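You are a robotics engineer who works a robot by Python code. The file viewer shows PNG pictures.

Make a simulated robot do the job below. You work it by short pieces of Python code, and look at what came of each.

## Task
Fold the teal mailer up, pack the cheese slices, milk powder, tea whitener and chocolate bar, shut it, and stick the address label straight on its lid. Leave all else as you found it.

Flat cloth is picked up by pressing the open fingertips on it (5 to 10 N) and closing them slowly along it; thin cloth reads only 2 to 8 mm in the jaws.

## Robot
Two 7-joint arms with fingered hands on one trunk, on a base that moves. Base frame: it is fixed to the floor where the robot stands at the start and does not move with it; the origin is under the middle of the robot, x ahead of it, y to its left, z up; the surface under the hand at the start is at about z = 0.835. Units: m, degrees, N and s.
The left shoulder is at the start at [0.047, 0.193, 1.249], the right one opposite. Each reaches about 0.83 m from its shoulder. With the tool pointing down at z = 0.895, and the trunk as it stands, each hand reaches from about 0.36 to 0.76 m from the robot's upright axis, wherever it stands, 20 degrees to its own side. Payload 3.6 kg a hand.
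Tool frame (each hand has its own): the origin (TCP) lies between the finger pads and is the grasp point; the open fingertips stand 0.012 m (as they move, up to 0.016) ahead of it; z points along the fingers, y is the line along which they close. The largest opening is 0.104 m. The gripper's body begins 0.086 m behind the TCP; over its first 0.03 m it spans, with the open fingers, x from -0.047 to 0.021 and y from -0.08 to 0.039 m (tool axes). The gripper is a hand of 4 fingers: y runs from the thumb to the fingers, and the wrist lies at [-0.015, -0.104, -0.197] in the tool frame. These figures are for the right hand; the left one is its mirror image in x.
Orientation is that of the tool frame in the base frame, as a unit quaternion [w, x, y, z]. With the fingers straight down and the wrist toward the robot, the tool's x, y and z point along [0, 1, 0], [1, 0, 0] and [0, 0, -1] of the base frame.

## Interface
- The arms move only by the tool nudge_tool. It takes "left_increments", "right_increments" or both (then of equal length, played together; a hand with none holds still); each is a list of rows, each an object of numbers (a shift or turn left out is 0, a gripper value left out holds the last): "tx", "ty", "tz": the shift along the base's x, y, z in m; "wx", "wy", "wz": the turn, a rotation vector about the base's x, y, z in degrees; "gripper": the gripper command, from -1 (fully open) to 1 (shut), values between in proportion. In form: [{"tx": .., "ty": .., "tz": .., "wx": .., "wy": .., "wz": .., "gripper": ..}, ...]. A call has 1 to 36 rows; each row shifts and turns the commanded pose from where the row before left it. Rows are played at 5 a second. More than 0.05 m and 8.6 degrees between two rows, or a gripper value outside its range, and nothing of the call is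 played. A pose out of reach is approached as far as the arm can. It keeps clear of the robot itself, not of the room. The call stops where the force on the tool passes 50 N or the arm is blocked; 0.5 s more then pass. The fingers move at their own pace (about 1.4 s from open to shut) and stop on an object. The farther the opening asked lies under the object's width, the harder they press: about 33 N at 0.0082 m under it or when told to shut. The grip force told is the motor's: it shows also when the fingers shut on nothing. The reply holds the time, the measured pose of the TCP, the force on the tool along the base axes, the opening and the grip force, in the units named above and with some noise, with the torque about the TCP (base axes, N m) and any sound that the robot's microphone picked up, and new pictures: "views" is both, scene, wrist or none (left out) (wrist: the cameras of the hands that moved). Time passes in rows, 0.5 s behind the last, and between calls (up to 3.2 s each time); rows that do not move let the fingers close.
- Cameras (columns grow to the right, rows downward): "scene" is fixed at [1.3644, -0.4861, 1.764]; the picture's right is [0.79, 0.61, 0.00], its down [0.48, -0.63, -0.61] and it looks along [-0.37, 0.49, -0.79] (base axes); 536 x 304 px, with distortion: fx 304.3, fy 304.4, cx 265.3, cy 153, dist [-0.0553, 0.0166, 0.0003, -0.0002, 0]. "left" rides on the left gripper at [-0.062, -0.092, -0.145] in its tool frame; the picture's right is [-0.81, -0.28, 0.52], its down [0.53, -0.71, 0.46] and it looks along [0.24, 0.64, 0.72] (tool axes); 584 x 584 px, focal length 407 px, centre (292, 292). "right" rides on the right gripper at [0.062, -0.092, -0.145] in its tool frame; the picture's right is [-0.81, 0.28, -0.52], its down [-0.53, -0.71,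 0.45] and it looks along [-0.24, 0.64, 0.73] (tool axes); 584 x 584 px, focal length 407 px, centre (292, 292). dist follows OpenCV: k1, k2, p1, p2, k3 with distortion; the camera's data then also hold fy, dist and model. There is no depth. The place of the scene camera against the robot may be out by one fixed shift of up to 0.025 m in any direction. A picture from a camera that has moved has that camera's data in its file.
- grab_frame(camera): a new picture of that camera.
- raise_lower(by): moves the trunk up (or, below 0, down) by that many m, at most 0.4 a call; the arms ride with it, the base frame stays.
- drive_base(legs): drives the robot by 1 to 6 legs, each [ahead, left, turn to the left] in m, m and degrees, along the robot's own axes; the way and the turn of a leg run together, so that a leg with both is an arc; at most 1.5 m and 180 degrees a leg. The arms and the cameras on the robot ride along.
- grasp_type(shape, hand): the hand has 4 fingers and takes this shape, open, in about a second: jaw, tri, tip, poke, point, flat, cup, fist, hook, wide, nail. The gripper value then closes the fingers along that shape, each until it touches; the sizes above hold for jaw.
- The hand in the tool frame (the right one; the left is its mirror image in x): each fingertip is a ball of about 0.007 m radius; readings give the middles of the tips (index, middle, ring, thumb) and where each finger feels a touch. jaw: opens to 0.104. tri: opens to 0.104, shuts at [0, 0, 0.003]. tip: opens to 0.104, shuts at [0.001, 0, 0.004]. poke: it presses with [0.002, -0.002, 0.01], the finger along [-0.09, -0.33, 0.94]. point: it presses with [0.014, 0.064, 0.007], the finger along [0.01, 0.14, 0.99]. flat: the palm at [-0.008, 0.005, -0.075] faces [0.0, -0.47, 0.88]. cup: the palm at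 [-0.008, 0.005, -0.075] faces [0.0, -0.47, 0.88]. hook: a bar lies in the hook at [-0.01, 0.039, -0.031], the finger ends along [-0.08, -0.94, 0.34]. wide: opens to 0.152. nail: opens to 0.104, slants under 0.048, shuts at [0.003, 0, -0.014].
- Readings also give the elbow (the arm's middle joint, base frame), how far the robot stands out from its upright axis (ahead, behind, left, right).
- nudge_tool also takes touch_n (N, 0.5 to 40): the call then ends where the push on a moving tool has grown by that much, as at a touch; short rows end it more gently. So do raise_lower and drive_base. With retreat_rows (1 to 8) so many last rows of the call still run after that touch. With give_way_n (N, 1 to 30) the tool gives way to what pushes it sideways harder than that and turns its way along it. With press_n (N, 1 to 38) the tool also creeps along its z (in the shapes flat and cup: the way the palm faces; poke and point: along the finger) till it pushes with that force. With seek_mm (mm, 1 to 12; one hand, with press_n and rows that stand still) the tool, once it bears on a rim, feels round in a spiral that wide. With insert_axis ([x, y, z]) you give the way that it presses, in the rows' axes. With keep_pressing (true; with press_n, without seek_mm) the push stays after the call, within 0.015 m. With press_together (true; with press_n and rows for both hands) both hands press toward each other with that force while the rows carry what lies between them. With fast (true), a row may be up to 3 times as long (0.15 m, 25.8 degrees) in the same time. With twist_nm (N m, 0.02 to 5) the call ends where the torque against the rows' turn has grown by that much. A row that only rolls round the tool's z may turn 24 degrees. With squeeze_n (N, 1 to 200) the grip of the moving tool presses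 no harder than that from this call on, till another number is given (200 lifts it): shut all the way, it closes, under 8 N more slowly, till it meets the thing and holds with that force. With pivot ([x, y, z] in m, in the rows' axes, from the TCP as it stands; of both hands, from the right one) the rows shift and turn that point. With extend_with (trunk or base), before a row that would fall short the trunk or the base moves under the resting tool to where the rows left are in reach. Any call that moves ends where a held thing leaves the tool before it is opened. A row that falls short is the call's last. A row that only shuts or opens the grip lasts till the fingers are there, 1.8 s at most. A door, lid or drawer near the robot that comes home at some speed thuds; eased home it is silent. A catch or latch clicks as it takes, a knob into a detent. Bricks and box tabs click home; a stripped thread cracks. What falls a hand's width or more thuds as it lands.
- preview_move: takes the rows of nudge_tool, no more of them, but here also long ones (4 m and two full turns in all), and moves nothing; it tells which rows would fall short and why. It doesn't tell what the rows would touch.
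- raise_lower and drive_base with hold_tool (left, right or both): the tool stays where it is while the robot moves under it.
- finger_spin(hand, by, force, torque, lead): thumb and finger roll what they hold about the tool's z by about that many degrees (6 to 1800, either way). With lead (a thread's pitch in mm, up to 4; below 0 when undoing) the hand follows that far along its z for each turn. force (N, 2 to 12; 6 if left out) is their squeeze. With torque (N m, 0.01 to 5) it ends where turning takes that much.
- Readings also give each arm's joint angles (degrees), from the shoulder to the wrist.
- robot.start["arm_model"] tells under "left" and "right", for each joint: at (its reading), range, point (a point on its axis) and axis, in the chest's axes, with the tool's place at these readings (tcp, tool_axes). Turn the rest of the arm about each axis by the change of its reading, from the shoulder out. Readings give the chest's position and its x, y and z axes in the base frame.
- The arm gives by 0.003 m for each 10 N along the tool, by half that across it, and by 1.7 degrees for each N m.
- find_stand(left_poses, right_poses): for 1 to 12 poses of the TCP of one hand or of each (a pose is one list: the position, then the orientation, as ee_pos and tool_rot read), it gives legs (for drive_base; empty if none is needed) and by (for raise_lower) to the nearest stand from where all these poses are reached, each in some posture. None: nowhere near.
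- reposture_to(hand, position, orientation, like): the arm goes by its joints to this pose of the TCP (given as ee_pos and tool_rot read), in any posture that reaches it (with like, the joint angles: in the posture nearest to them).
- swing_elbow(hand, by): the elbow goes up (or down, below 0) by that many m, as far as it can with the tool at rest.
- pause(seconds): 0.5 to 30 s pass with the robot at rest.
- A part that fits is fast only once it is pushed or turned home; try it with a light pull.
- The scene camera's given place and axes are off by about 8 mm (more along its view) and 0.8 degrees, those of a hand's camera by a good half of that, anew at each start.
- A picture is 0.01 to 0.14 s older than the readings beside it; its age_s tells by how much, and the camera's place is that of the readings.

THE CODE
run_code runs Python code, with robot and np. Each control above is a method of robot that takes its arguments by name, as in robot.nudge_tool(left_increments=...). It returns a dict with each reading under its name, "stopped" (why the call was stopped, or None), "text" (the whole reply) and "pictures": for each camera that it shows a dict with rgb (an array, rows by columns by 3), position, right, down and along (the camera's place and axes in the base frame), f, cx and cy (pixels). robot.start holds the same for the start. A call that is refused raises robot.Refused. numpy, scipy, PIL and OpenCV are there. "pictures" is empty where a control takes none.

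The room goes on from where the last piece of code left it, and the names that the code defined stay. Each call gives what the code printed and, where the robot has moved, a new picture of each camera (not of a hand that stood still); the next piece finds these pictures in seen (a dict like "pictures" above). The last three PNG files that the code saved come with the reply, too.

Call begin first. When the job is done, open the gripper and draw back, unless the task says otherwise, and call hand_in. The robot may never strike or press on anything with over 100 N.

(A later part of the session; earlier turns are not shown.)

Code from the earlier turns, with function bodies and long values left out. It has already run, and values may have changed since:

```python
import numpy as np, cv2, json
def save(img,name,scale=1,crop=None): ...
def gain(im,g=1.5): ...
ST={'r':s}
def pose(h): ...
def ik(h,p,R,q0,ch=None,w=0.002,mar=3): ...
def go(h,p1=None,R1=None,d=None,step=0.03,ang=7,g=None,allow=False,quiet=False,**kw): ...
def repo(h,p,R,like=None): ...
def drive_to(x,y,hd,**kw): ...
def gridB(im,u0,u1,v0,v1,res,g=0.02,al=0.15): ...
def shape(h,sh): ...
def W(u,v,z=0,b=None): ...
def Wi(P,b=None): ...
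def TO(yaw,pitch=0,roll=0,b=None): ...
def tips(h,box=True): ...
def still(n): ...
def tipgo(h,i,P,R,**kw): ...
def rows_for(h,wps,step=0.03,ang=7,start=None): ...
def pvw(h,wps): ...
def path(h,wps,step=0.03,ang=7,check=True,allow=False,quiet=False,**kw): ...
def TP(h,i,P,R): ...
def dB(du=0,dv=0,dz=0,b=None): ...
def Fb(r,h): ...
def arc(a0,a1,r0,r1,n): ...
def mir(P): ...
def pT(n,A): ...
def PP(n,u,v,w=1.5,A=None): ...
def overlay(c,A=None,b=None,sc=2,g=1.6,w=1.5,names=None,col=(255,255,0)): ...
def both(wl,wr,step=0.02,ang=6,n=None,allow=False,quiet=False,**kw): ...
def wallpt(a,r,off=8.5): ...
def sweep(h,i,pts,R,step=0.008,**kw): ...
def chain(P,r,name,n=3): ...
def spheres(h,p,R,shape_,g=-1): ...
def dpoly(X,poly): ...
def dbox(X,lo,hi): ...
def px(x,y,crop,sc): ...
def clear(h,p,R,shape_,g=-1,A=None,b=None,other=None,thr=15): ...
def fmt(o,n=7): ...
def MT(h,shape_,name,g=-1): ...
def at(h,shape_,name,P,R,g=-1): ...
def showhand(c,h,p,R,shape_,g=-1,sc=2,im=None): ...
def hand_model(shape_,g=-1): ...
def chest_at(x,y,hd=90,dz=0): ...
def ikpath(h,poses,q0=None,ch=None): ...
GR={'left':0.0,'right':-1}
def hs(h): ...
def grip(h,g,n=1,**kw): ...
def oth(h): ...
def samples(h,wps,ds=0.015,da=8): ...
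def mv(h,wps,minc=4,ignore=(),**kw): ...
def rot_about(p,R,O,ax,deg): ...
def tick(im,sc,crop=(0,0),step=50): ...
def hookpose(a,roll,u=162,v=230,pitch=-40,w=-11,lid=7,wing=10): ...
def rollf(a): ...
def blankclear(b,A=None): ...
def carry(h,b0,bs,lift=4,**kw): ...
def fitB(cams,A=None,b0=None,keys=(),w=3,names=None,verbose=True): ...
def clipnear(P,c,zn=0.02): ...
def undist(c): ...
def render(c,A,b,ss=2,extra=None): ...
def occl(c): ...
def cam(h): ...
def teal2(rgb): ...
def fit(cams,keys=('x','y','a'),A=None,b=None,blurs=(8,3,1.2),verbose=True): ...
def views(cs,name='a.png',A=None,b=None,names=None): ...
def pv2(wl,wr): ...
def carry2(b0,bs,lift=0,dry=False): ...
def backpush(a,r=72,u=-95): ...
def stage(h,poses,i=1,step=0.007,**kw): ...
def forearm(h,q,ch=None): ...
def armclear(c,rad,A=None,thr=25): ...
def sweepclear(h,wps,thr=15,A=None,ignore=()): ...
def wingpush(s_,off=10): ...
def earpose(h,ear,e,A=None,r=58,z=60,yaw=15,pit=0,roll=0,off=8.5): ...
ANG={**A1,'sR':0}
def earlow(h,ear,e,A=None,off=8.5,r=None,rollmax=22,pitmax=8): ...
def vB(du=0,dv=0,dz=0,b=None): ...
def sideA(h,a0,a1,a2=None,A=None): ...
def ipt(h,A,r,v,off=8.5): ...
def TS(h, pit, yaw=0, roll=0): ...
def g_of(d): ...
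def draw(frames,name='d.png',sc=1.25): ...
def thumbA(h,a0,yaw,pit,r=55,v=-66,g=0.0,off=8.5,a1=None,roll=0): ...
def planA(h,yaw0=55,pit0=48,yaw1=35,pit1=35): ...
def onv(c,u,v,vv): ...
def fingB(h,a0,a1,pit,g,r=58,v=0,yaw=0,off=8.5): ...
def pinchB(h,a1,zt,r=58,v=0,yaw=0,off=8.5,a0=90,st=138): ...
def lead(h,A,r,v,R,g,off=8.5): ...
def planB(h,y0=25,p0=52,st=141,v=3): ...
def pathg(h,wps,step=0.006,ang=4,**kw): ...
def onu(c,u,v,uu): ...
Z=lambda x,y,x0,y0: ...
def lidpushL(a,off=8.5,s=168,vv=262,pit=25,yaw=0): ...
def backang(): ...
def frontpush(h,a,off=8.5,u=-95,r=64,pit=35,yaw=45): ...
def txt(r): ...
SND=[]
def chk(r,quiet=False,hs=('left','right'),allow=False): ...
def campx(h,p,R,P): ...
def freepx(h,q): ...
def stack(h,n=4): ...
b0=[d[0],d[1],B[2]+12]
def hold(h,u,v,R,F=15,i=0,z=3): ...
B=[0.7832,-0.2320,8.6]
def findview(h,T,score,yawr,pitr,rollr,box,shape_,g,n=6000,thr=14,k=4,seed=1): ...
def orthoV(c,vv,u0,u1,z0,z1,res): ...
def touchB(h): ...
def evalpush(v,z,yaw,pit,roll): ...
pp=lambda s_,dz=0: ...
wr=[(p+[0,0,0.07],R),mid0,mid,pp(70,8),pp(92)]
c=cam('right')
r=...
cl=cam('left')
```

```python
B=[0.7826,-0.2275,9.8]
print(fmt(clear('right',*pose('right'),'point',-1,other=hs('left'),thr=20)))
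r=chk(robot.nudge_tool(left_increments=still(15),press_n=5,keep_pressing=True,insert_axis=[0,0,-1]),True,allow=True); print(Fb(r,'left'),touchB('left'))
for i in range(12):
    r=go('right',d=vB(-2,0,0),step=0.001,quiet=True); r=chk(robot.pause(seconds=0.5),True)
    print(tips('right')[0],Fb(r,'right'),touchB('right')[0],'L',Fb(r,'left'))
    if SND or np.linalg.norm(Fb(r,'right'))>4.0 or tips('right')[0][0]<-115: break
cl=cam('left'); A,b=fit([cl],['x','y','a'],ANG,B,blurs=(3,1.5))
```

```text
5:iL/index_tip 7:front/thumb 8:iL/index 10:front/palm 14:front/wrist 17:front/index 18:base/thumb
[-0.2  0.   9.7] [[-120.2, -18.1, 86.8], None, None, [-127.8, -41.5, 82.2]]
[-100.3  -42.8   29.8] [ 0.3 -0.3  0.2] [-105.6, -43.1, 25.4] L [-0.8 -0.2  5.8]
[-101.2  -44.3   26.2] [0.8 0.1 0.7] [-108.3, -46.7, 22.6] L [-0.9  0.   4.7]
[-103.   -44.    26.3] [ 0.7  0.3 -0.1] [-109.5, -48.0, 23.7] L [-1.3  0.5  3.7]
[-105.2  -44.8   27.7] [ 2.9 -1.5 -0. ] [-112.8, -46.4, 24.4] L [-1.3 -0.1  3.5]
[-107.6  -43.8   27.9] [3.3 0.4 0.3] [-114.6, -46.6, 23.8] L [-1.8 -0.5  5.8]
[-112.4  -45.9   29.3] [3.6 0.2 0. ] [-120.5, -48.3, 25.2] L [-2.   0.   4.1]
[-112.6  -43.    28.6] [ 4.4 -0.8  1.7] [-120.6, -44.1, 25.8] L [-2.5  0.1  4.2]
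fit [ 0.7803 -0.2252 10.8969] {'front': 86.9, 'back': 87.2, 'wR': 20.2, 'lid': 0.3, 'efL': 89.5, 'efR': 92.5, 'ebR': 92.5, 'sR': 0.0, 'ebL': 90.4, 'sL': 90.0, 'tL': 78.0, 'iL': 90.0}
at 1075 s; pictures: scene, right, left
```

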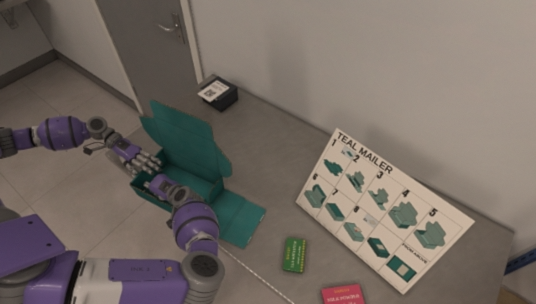

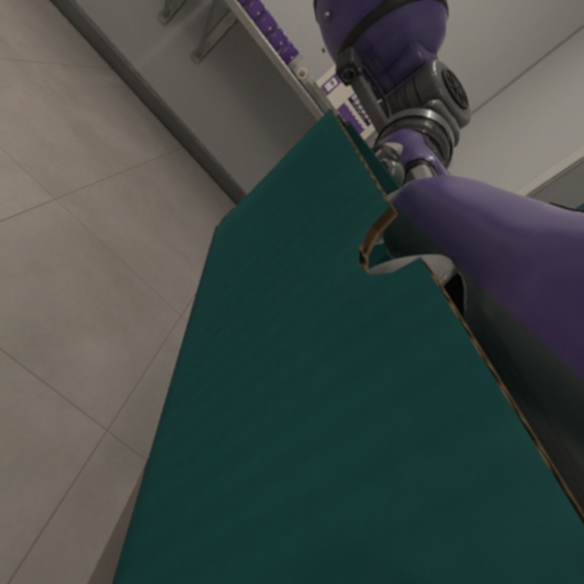

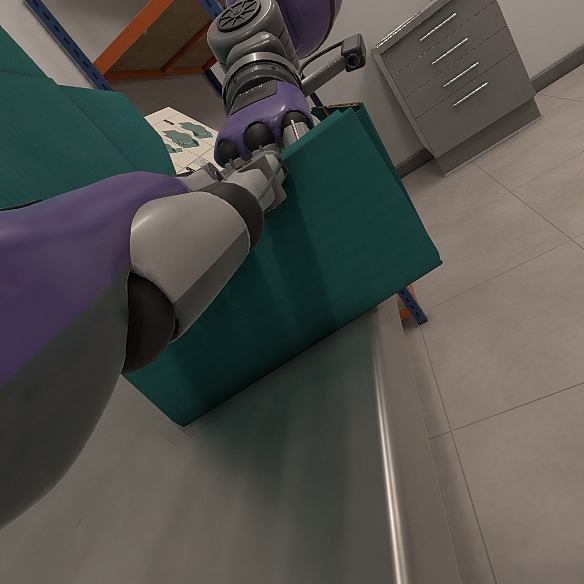

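```python
B=[0.7803,-0.2255,10.6]
for F,P_ in [(12,6),(22,10),(34,14)]:
    r=chk(robot.nudge_tool(left_increments=still(12),press_n=F,keep_pressing=True,insert_axis=[0,0,-1]),True,allow=True); print(F,Fb(r,'left'),touchB('left'),'R',Fb(r,'right'),touchB('right')[0])
    if SND: break
    for i in range(3):
        if Fb(r,'right')[0]>P_-1.5: break
        r=go('right',d=vB(-1.2,0,0),step=0.001,quiet=True); r=chk(robot.pause(seconds=0.5),True)
        print('   ',Fb(r,'right'),touchB('right')[0],'L',Fb(r,'left'))
        if SND: break
    if SND: break
print(SND)
cl=cam('left'); A,b=fit([cl],['x','y','a'],ANG,B,blurs=(3,1.5))
```

```text
SOUND ['heard: click, click']
12 [-2.8  0.7 10.1] [[-120.0, -18.2, 84.4], [-120.7, 4.2, 84.4], [-120.3, 25.8, 85.0], [-128.5, -47.0, 79.4]] R [ 5.2 -0.9  0.4] [-118.5, -46.1, 23.2]
[(1078.2, ['heard: click, click'])]
fit [ 0.7807 -0.2255 10.9629] {'front': 86.9, 'back': 87.2, 'wR': 20.2, 'lid': 0.3, 'efL': 89.5, 'efR': 92.5, 'ebR': 92.5, 'sR': 0.0, 'ebL': 90.4, 'sL': 90.0, 'tL': 78.0, 'iL': 90.0}
at 1078 s; pictures: scene, right, left
```

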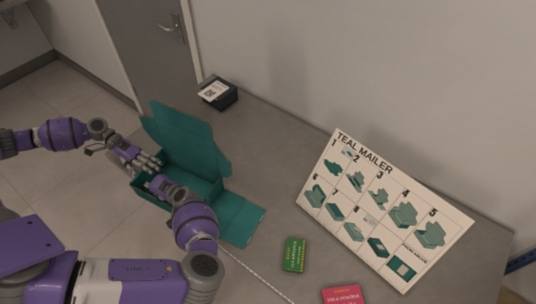

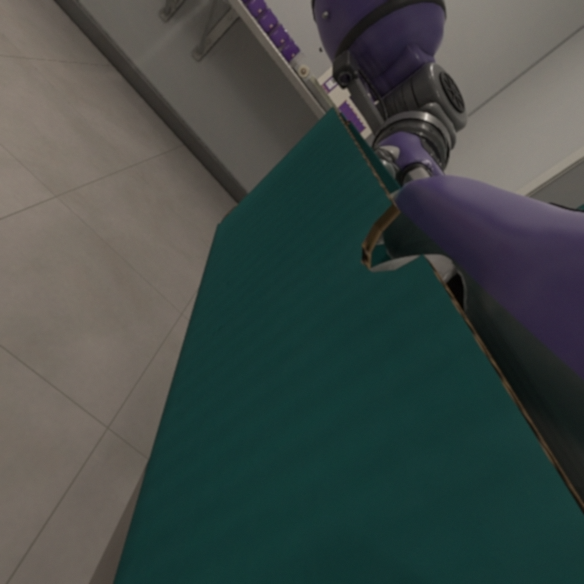

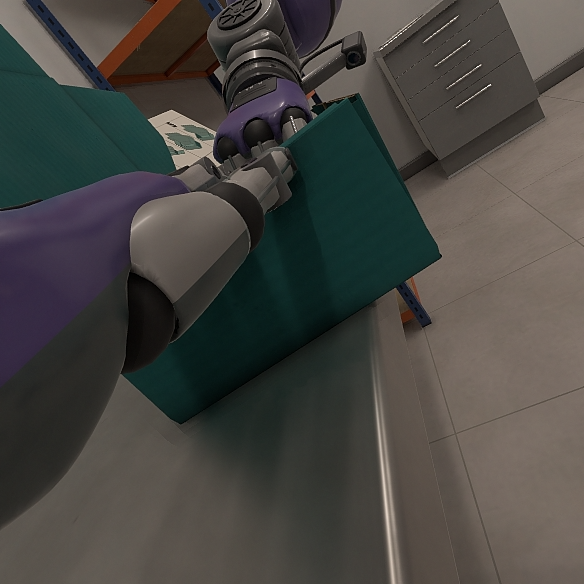

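```python
B=[0.7807,-0.2255,10.9]; ANG.update(sL=90,tL=88,iL=92)
r=chk(robot.nudge_tool(left_increments=still(12),press_n=28,keep_pressing=True,insert_axis=[0,0,-1]),True,allow=True)
p,R=pose('right')
mv('right',[(p+vB(12,8,0),R),(p+vB(50,22,25),R),(p+vB(70,25,90),R)],step=0.012,minc=-3)
robot.pause(seconds=20)
go('left',d=[0,0,0.03],step=0.005,quiet=True); go('left',d=vB(-30,0,30),quiet=True)
mv('right',[(W(40,-60,130),TO(115,0))],step=0.02)
cs=[stack('left',2),stack('right',2)]
A,b=fit(cs,['x','y','a','front','back','sL'],ANG,B,blurs=(3,1.5))
views(cs,'v.png',A,b); print(SND)
```

```text
right clear: 11:front/thumb 15:base/thumb 15:iL/index_tip 17:other/index 18:efL/index_tip 18:table/thumb 20:efR/wrist
right clear: 
fit [ 0.7827 -0.2227 12.8805] {'front': 86.6, 'back': 86.6, 'wR': 20.2, 'lid': 0.3, 'efL': 89.5, 'efR': 92.5, 'ebR': 92.5, 'sR': 0.0, 'ebL': 90.4, 'sL': 89.9, 'tL': 88.0, 'iL': 92.0}
[(1078.2, ['heard: click, click'])]
at 1110 s; pictures: scene, right, left, v.png
```

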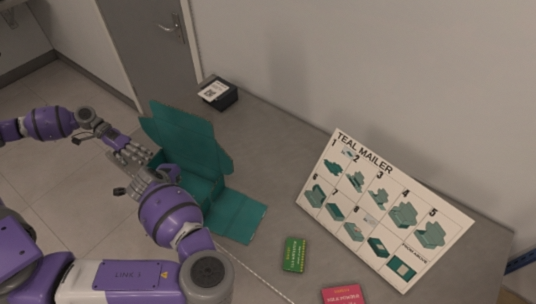

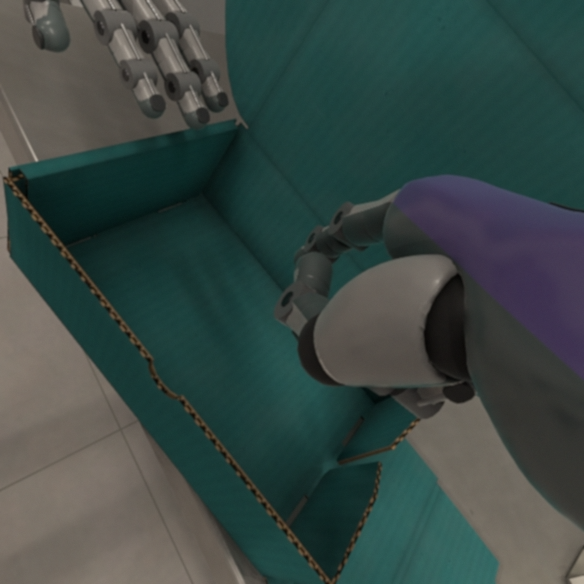

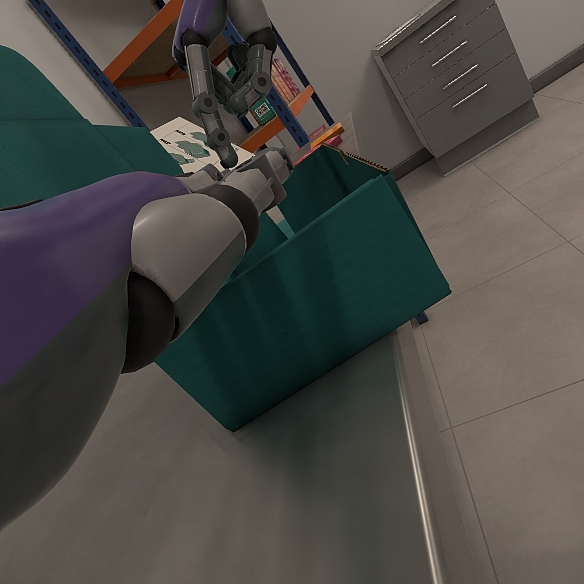

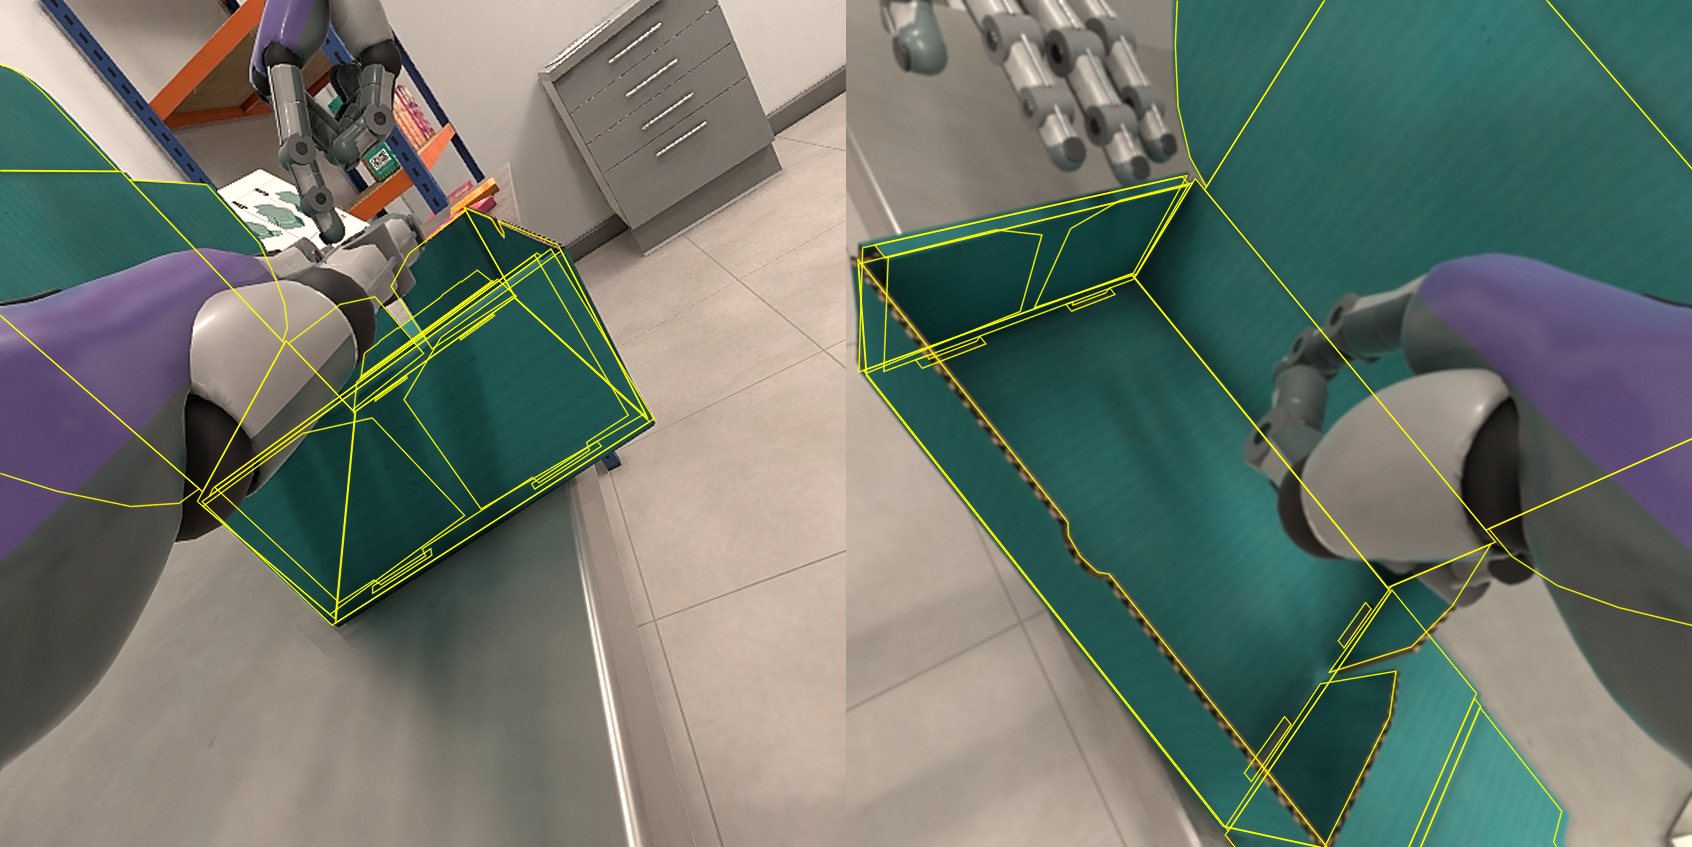

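```python
B=[0.7827,-0.2227,12.9]; ANG.update(front=86.6,back=86.6)
print(ST['r']['robot x, y, heading'])
```

```text
[0.752, -0.6755, 89.8]
at 1110 s; pictures: none, as the robot has not moved
```

```python
p,R=pose('left'); mv('left',[(p+vB(-20,-30,50),R),(W(-230,-70,170),TO(70,5))],step=0.025)
shape('left','point')
p,R=pose('right'); mv('right',[(W(70,-90,160),TO(90,0))],step=0.02)
shape('right','jaw'); grip('right',0.35,squeeze_n=22)
Pw=PP('front',60,-81.5-50,1.5)
print(Pw)
mv('right',[(W(Pw[0],Pw[1],115),TO(90,0)),(W(Pw[0],Pw[1],Pw[2]+3),TO(90,0))],step=0.012)
r=grip('right',1.0,n=2,squeeze_n=22); r=chk(robot.pause(seconds=0.6),True); print(r['right_grip_width'],Fb(r,'right'),touchB('right'))
b0=list(B); b1=[0.785,-0.257,-3.0]
bs=[list(np.array(b0)+(np.array(b1)-b0)*f) for f in [0.0,0.25,0.5,0.75,1.0]]
print(blankclear(b1))
carry('right',b0,bs,lift=2,quiet=True)
cs=[cam('left'),cam('right')]
A,b=fit(cs,['x','y','a'],ANG,b1,blurs=(8,4,2,1.2))
views(cs,'v.png',A,b)
```

```text
left clear: 
Traceback (most recent call last):
  File "code161", line 1, in <module>
    p,R=pose('left'); mv('left',[(p+vB(-20,-30,50),R),(W(-230,-70,170),TO(70,5))],step=0.025)
                      ~~^^^^^^^^^^^^^^^^^^^^^^^^^^^^^^^^^^^^^^^^^^^^^^^^^^^^^^^^^^^^^^^^^^^^^
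  File "code41", line 27, in mv
    return path(h,wps,**kw)
  File "code24", line 14, in path
    if not t.startswith('every row'): raise Stop('preview: '+t)
                                      ^^^^^^^^^^^^^^^^^^^^^^^^^
Stop: preview: left hand would fall short: row 9, 10, 11, 12 (row 9: joint 4 at its end (1 is at the shoulder); short by 0.008 m and 7.0 degrees; the last pose is in reach with the trunk moved by -0.3 m; with extend_with the robot looks for a place from which the rows are in reach)
at 1110 s; pictures: scene
```

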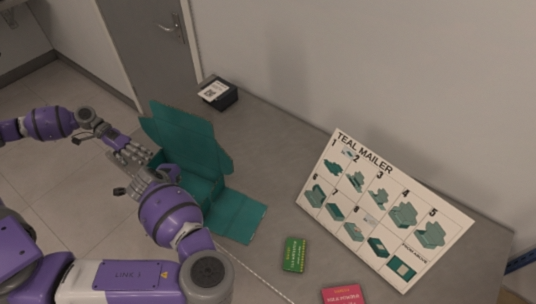

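```python
p,R=pose('left'); mv('left',[(p+vB(-20,-30,40),R),(W(-230,-30,140),TO(35,12))],step=0.025)
shape('left','point')
drive_to(0.80,-0.72,90,hold_tool='both')
p,R=pose('right'); mv('right',[(W(70,-90,150),TO(90,0))],step=0.02)
shape('right','jaw'); grip('right',0.35,squeeze_n=22)
cs=[cam('left'),cam('right')]
A,b=fit(cs,['x','y','a'],ANG,B,blurs=(4,2,1.2)); B=list(b)
views(cs,'v.png',A,b)
```

```text
left clear: 
base [0.7952, -0.7213, 90.1] [0.491, 0.26, 0.506, 0.45]
right clear: 
fit [ 0.7838 -0.2246 12.9486] {'front': 86.6, 'back': 86.6, 'wR': 20.2, 'lid': 0.3, 'efL': 89.5, 'efR': 92.5, 'ebR': 92.5, 'sR': 0.0, 'ebL': 90.4, 'sL': 90.0, 'tL': 88.0, 'iL': 92.0}
at 1121 s; pictures: scene, right, left, v.png
```

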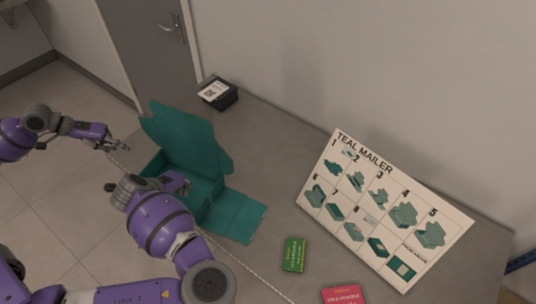

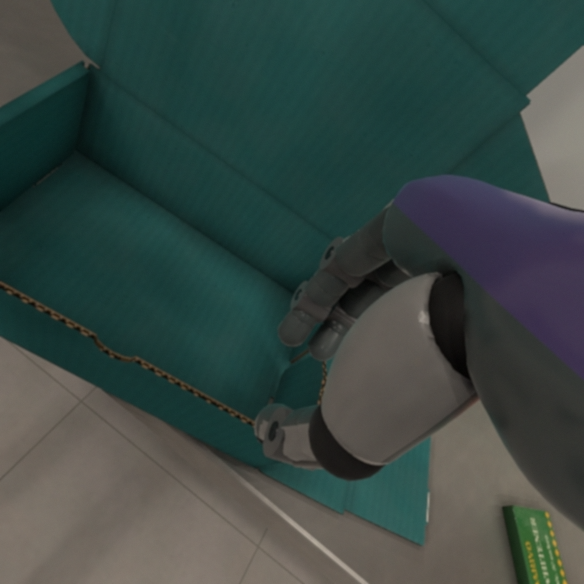

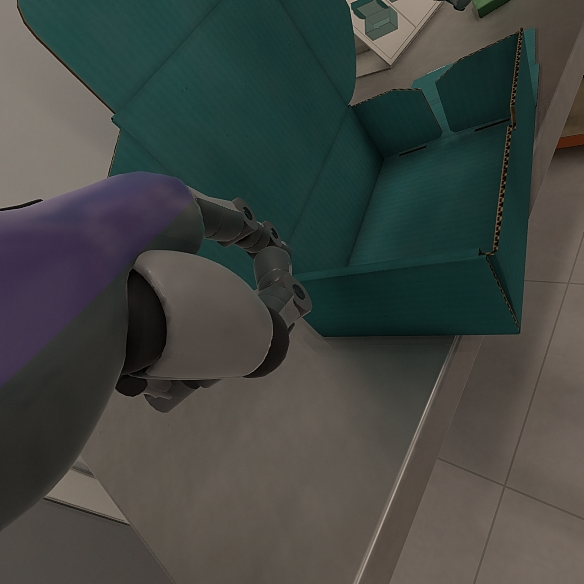

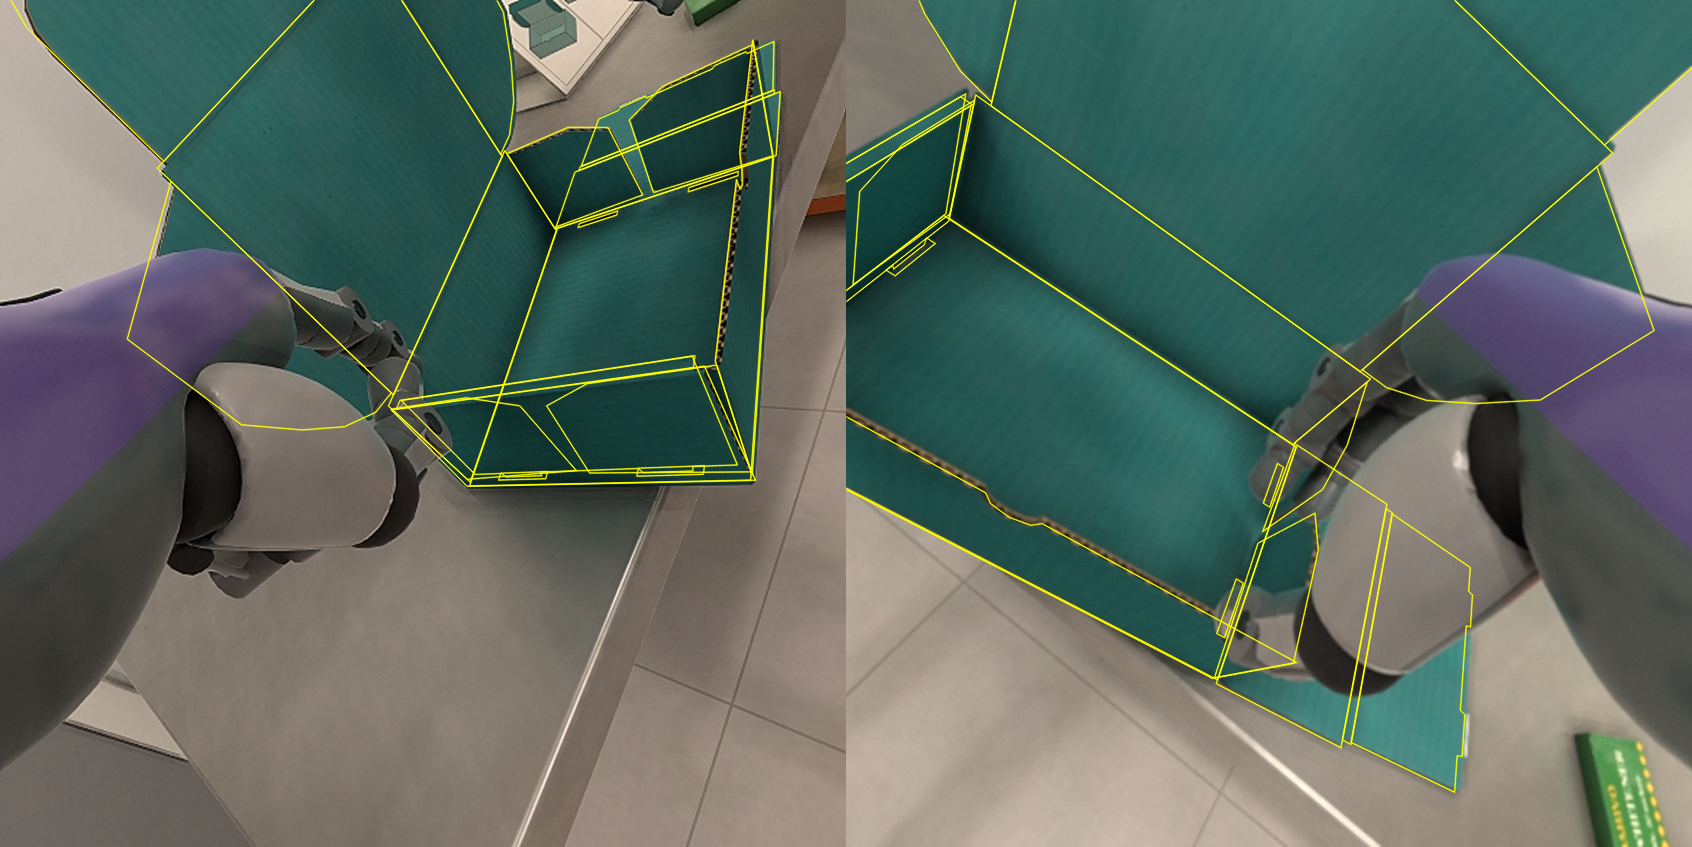

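```python
Pw=PP('front',55,-81.5-48,1.5)
mv('right',[(W(Pw[0],Pw[1],115),TO(90,0)),(W(Pw[0],Pw[1],Pw[2]+3),TO(90,0))],step=0.012)
r=grip('right',1.0,n=2,squeeze_n=15); r=chk(robot.pause(seconds=0.6),True); print(r['right_grip_width'],Fb(r,'right'),touchB('right'))
b0=list(B); b1=[0.785,-0.253,-2.5]
bs=[list(np.array(b0)+(np.array(b1)-b0)*f) for f in [0.0,0.25,0.5,0.75,1.0]]
print(blankclear(b1))
carry('right',b0,bs,lift=1,quiet=True)
cs=[cam('left'),cam('right')]
A,b=fit(cs,['x','y','a'],ANG,b1,blurs=(8,4,2,1.2))
views(cs,'v.png',A,b)
```

```text
right clear: 14:front/thumb_tip
0.0004 [-0.3  0.  -0. ] [[50.8, -83.4, 48.9], [65.9, -84.2, 49.9], [83.1, -85.7, 51.5], [55.7, -86.6, 49.9]]
{'disp': 305, 'label': 275, 'tea': 83, 'wall': 484, 'stand': 183, 'ymin': np.float64(-0.345), 'xmin': np.float64(0.6)}
fit [ 0.7935 -0.2486 -7.5871] {'front': 86.6, 'back': 86.6, 'wR': 20.2, 'lid': 0.3, 'efL': 89.5, 'efR': 92.5, 'ebR': 92.5, 'sR': 0.0, 'ebL': 90.4, 'sL': 90.0, 'tL': 88.0, 'iL': 92.0}
at 1129 s; pictures: scene, right, v.png
```

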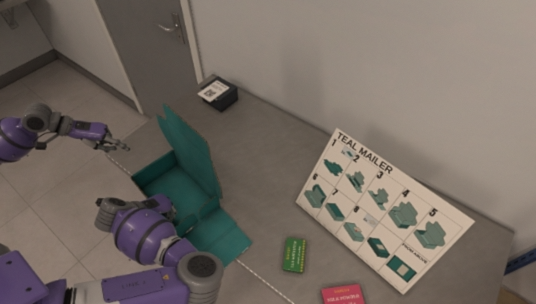

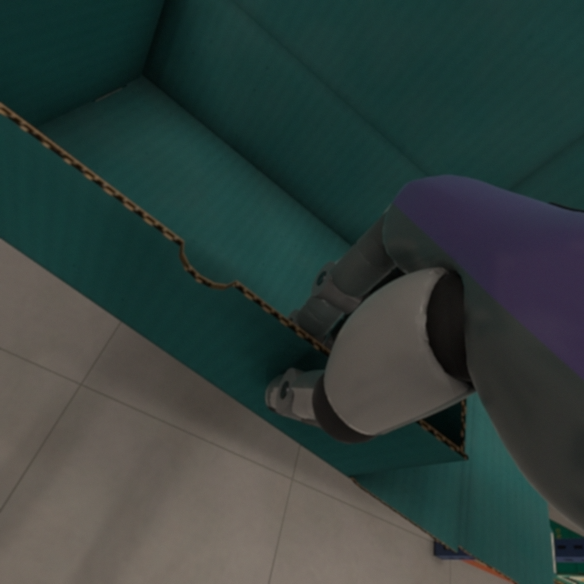

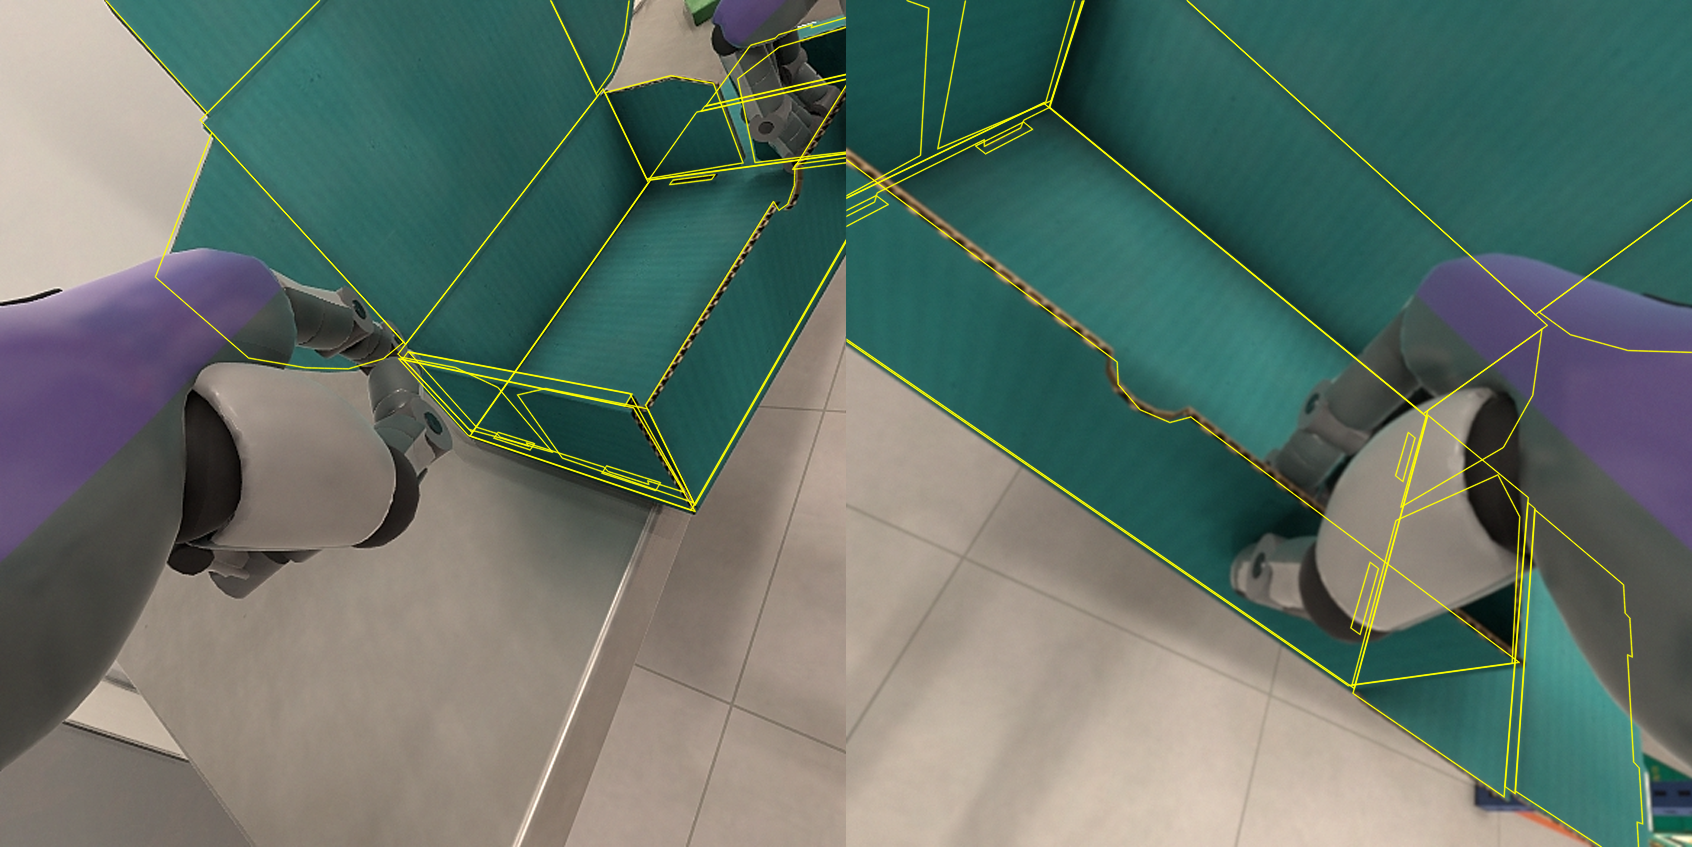

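```python
B=list(b)
go('right',d=[0,0.016,-0.001],step=0.004,quiet=True)
r=chk(robot.nudge_tool(right_increments=[{'gripper':0.35}]),True,allow=True); GR['right']=0.35
go('right',d=[0,0,0.085],step=0.015,quiet=True)
cs=[cam('left'),cam('right')]
A,b=fit(cs,['x','y','a'],ANG,[B[0],B[1]+0.015,B[2]],blurs=(8,4,2,1.2))
A,b=fit(cs,['x','y','a','front','back','efR','ebR'],A,b,blurs=(2,1.2))
views(cs,'v.png',A,b)
```

```text
fit [ 0.7953 -0.2333 -9.121 ] {'front': 86.6, 'back': 86.6, 'wR': 20.2, 'lid': 0.3, 'efL': 89.5, 'efR': 92.5, 'ebR': 92.5, 'sR': 0.0, 'ebL': 90.4, 'sL': 90.0, 'tL': 88.0, 'iL': 92.0}
fit [ 0.7953 -0.2333 -9.121 ] {'front': 86.6, 'back': 86.6, 'wR': 20.2, 'lid': 0.3, 'efL': 89.5, 'efR': 92.5, 'ebR': 92.5, 'sR': 0.0, 'ebL': 90.4, 'sL': 90.0, 'tL': 88.0, 'iL': 92.0}
at 1134 s; pictures: scene, right, v.png
```

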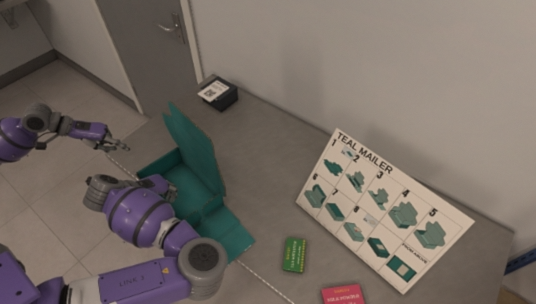

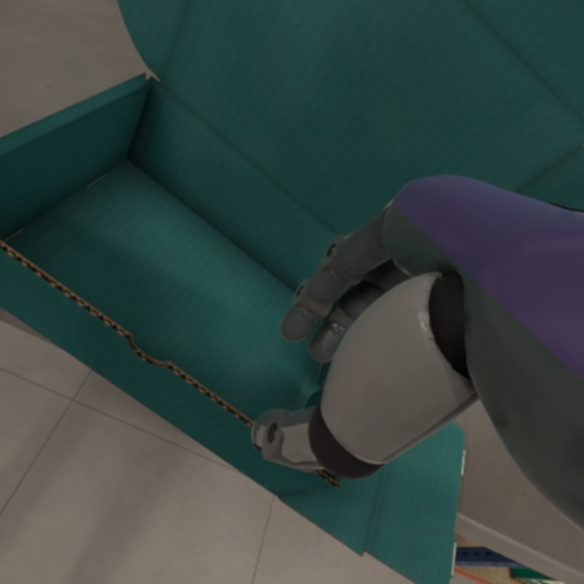

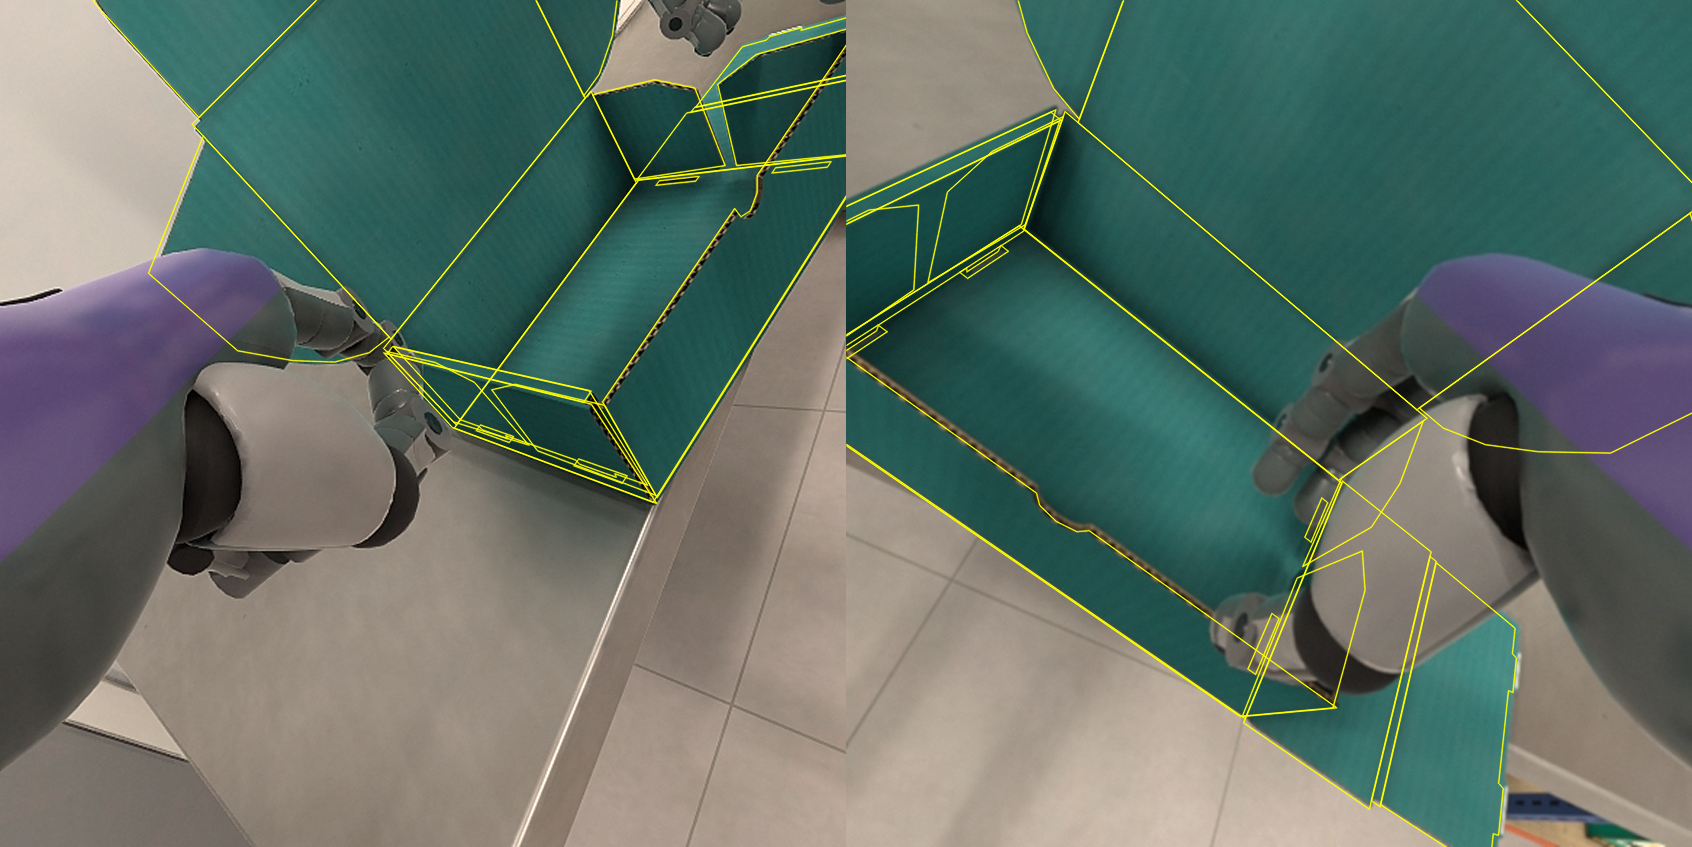

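```python
B=[0.7953,-0.2333,-9.1]
from scipy.optimize import least_squares
def wing2(h,w,pit=22,ri=10,rt=58,vi=285,offi=8.5,offt=8.5,A=None,sgn=1):
    "index behind the wing near its crease, thumb on its inner face near the tip"
    S='R' if h=='right' else 'L'; sg=1 if h=='right' else -1
    A={**(A or ANG),'w'+S:w}; Rp,t=pT('w'+S,A)
    Pi=PP('w'+S,sg*(118+ri),vi,1.5-offi,A)
    def mk(x):
        R=TS(h,pit,x[0]); return at(h,'jaw','index',W(*Pi),R,x[1])
    def f(x):
        p,R=mk(x); L=(Wi(p+R@MT(h,'jaw','thumb',x[1]))-t)@Rp
        return [abs(L[0])-118-rt,L[2]-1.5-offt]
    x=least_squares(f,[w+20,0.1],diff_step=1e-3).x
    return (*mk(x),float(x[1]),A),x
for w,oi,ot in [(20,16,16),(20,8.5,8.5),(0,8.5,8.5),(-25,8.5,8.5)]:
    (p,R,g,A),x=wing2('right',w,offi=oi,offt=ot); print(w,np.round(x,2),np.round(Wi(p)),fmt(clear('right',p,R,'jaw',g,A,thr=16),8))
```

```text
20 [60.3   0.07] [153.  81. 196.] 5:wR/index 7:lid/index 7:wR/index_tip 8:wR/thumb_tip 10:wR/thumb 10:lid/index_tip 11:tuck/index
20 [47.13  0.21] [153.  82. 198.] -1:wR/index 0:wR/index_tip 0:wR/thumb_tip 1:lid/index 2:wR/thumb 5:lid/index_tip 5:tuck/index 15:wR/middle
0 [27.36  0.22] [155.  94. 198.] -2:wR/index 0:lid/index 0:wR/index_tip 0:wR/thumb_tip 2:wR/thumb 4:tuck/index 5:lid/index_tip 15:wR/middle
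-25 [2.45 0.23] [150. 110. 198.] -2:wR/index -1:lid/index 0:wR/thumb_tip 0:wR/index_tip 2:tuck/index 2:wR/thumb 5:lid/index_tip 15:wR/middle
at 1134 s; pictures: none, as the robot has not moved
```

```python
RH=TO(90,-12)
(p0,R0,g0,A0),x=wing2('right',20,offi=16,offt=17)
p,R=pose('right')
mv('right',[(p+vB(60,0,25),R),(p0+vB(70,-80,20),R0)],step=0.025)
mv('left',[at('left','point','index',W(-100,10,150),RH),at('left','point','index',W(-42,20,120),RH),at('left','point','index',W(-42,20,28),RH)],step=0.02)
hold('left',-42,20,RH,16)
grip('right',g0)
wr=[(p0+vB(45,-45,65),R0),(p0+vB(8,0,60),R0),(p0,R0)]
WS=[wing2('right',w)[0] for w in [20,10,0,-10,-20]]
print(fmt(sweepclear('right',wr,20)),pvw('right',wr+[w[:2] for w in WS]))
cs=[cam('left'),cam('right')]
A,b=fit(cs,['x','y','a'],ANG,B,blurs=(3,1.2)); A,b=fit(cs[1:],['wR','lid'],A,b,blurs=(3,1.2))
views(cs,'v.png',A,b)
```

```text
right clear: 
Traceback (most recent call last):
  File "code166", line 4, in <module>
    mv('right',[(p+vB(60,0,25),R),(p0+vB(70,-80,20),R0)],step=0.025)
    ~~^^^^^^^^^^^^^^^^^^^^^^^^^^^^^^^^^^^^^^^^^^^^^^^^^^^^^^^^^^^^^^
  File "code41", line 27, in mv
    return path(h,wps,**kw)
  File "code24", line 14, in path
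    if not t.startswith('every row'): raise Stop('preview: '+t)
                                      ^^^^^^^^^^^^^^^^^^^^^^^^^
Stop: preview: right hand would fall short: row 3, 4 (row 3: joint 4 at its end (1 is at the shoulder); short by 0.009 m and 2.0 degrees; another posture of the arm reaches the last pose; with extend_with the robot looks for a place from which the rows are in reach)
at 1134 s; pictures: scene
```

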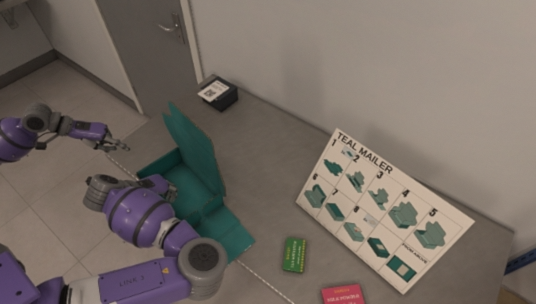

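```python
mv('right',[(p+vB(60,35,10),TO(105,5)),(p0+vB(70,-70,0),R0)],step=0.025)
mv('left',[at('left','point','index',W(-100,10,150),RH),at('left','point','index',W(-42,20,120),RH),at('left','point','index',W(-42,20,28),RH)],step=0.02)
hold('left',-42,20,RH,16)
grip('right',g0)
wr=[(p0+vB(45,-45,65),R0),(p0+vB(8,0,60),R0),(p0,R0)]
WS=[wing2('right',w)[0] for w in [20,10,0,-10,-20]]
print(fmt(sweepclear('right',wr,20)),pvw('right',wr+[w[:2] for w in WS]))
cs=[cam('left'),cam('right')]
A,b=fit(cs,['x','y','a'],ANG,B,blurs=(3,1.2)); A,b=fit(cs[1:],['wR','lid'],A,b,blurs=(3,1.2))
views(cs,'v.png',A,b)
```

```text
right clear: 
left clear: 18:base/index_tip 21:table/index_tip
Traceback (most recent call last):
  File "code167", line 2, in <module>
    mv('left',[at('left','point','index',W(-100,10,150),RH),at('left','point','index',W(-42,20,120),RH),at('left','point','index',W(-42,20,28),RH)],step=0.02)
    ~~^^^^^^^^^^^^^^^^^^^^^^^^^^^^^^^^^^^^^^^^^^^^^^^^^^^^^^^^^^^^^^^^^^^^^^^^^^^^^^^^^^^^^^^^^^^^^^^^^^^^^^^^^^^^^^^^^^^^^^^^^^^^^^^^^^^^^^^^^^^^^^^^^^^^^^^^
  File "code41", line 27, in mv
    return path(h,wps,**kw)
  File "code24", line 14, in path
    if not t.startswith('every row'): raise Stop('preview: '+t)
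                                      ^^^^^^^^^^^^^^^^^^^^^^^^^
Stop: preview: left hand would fall short: row 5, 6, 7, 8 (row 5: joint 6, 7 at its end (1 is at the shoulder); short by 0.022 m and 7.0 degrees; another posture of the arm reaches the last pose; with extend_with the robot looks for a place from which the rows are in reach)
at 1136 s; pictures: scene, right
```

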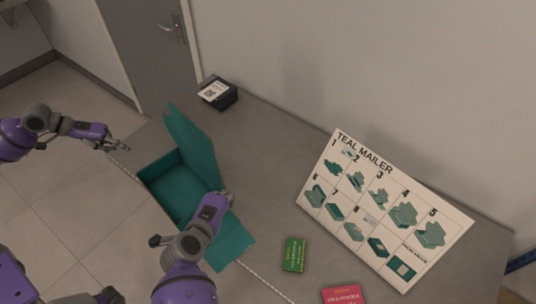

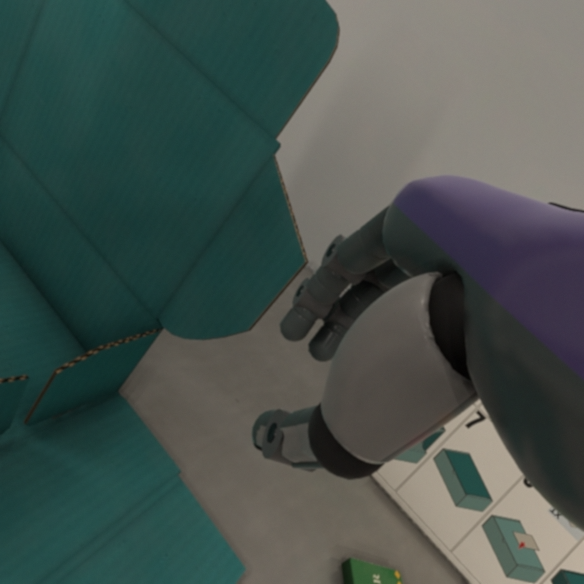

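```python
wl=[at('left','point','index',W(-100,10,135),TO(80,8)),at('left','point','index',W(-42,20,110),TO(88,3)),at('left','point','index',W(-42,20,28),TO(90,-8))]
print(pvw('left',wl),ST['r']['left_joint angles'])
mv('left',wl,step=0.02)
hold('left',-42,20,TO(90,-8),16)
grip('right',g0)
wr=[(p0+vB(45,-45,65),R0),(p0+vB(8,0,60),R0),(p0,R0)]
WS=[wing2('right',w)[0] for w in [20,10,0,-10,-20]]
print(fmt(sweepclear('right',wr,20)),pvw('right',wr+[w[:2] for w in WS]))
cs=[cam('left'),cam('right')]
A,b=fit(cs,['x','y','a'],ANG,B,blurs=(3,1.2)); A,b=fit(cs[1:],['wR','lid'],A,b,blurs=(3,1.2))
views(cs,'v.png',A,b)
```

```text
left hand would fall short: row 4, 5, 6 (row 4: joint 5, 7 at its end (1 is at the shoulder); short by 0.038 m and 5.0 degrees; another posture of the arm reaches the last pose; with extend_with the robot looks for a place from which the rows are in reach) [16.5, 48.7, 7.0, 126.8, -110.4, 67.7, 163.2]
left clear: 18:base/index_tip 21:front/thumb 21:table/index_tip
Traceback (most recent call last):
  File "code168", line 3, in <module>
    mv('left',wl,step=0.02)
    ~~^^^^^^^^^^^^^^^^^^^^^
  File "code41", line 27, in mv
    return path(h,wps,**kw)
  File "code24", line 14, in path
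    if not t.startswith('every row'): raise Stop('preview: '+t)
                                      ^^^^^^^^^^^^^^^^^^^^^^^^^
Stop: preview: left hand would fall short: row 4, 5, 6 (row 4: joint 5, 7 at its end (1 is at the shoulder); short by 0.038 m and 5.0 degrees; another posture of the arm reaches the last pose; with extend_with the robot looks for a place from which the rows are in reach)
at 1136 s; pictures: scene
```

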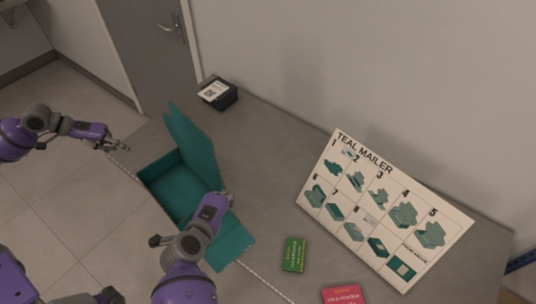

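```python
p,R=pose('left'); tgt=np.array([0.37,-0.36,1.02])
print(pvw('left',[(tgt,R)]))
mv('left',[(tgt,R)],step=0.03)
q=ik('left',tgt,TO(80,8),np.array([60,45,-55,110,50,-70,20.]))
print(np.round(q[0]),q[1:])
repo('left',tgt,TO(80,8),like=[float(a) for a in q[0]])
print(ST['r']['left_joint angles'])
print(pvw('left',wl))
```

```text
every row is in reach
left clear: 
[ 12.  38.  48. 120.  70. -95. -25.] (np.float64(0.014634417574232504), np.float64(0.0016548391963985512))
L p [ 0.3697 -0.3594  1.0198] F [-0.7, 0.7, 0.9] T [0.03, -0.01, 0.0] w 0.0 gf 0.0 J [4.4, 43.3, 47.2, 119.5, 74.4, -86.7, -22.3]
  > stops so far: 1
[4.4, 43.3, 47.2, 119.5, 74.4, -86.7, -22.3]
every row is in reach
at 1142 s; pictures: scene, left
```

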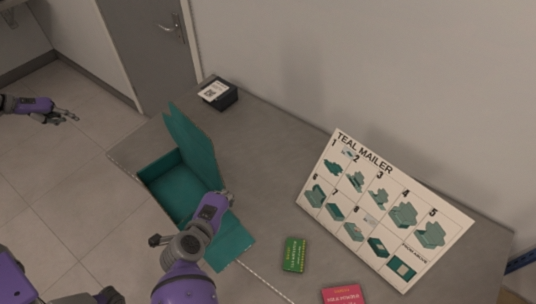

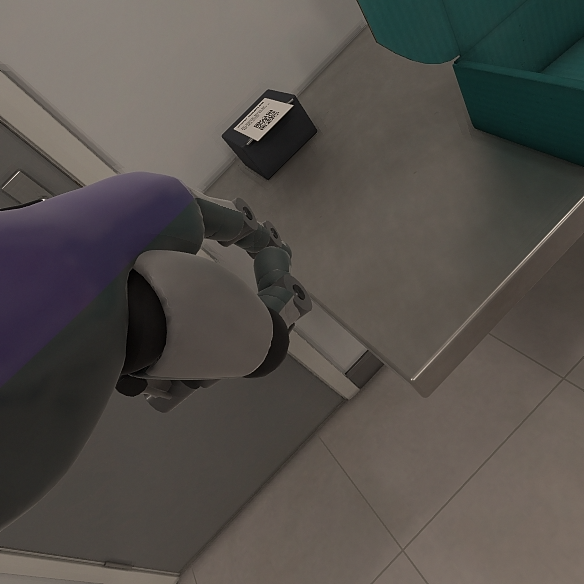

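```python
mv('left',wl,step=0.025)
hold('left',-42,20,TO(90,-8),16)
print(ST['r']['left_joint angles'])
grip('right',g0)
wr=[(p0+vB(45,-45,65),R0),(p0+vB(8,0,60),R0),(p0,R0)]
WS=[wing2('right',w)[0] for w in [20,10,0,-10,-20]]
print(fmt(sweepclear('right',wr,20)),pvw('right',wr+[w[:2] for w in WS]))
cs=[cam('left'),cam('right')]
A,b=fit(cs,['x','y','a'],ANG,B,blurs=(3,1.2)); A,b=fit(cs[1:],['wR','lid'],A,b,blurs=(3,1.2))
views(cs,'v.png',A,b)
```

```text
left clear: 18:base/index_tip 21:front/thumb 21:table/index_tip
hold [-40.6  23.1   6.1] [-1.1 -4.7 13.3]
[34.5, 12.5, -31.0, 110.1, 5.9, -86.8, 25.3]
5:wR/index 7:lid/index 11:tuck/index every row is in reach
fit [ 0.7944 -0.2327 -9.3719] {'front': 86.6, 'back': 86.6, 'wR': 20.2, 'lid': 0.3, 'efL': 89.5, 'efR': 92.5, 'ebR': 92.5, 'sR': 0.0, 'ebL': 90.4, 'sL': 90.0, 'tL': 88.0, 'iL': 92.0}
fit [ 0.7944 -0.2327 -9.3719] {'front': 86.6, 'back': 86.6, 'wR': 16.0, 'lid': 0.4, 'efL': 89.5, 'efR': 92.5, 'ebR': 92.5, 'sR': 0.0, 'ebL': 90.4, 'sL': 90.0, 'tL': 88.0, 'iL': 92.0}
at 1153 s; pictures: scene, right, left, v.png
```

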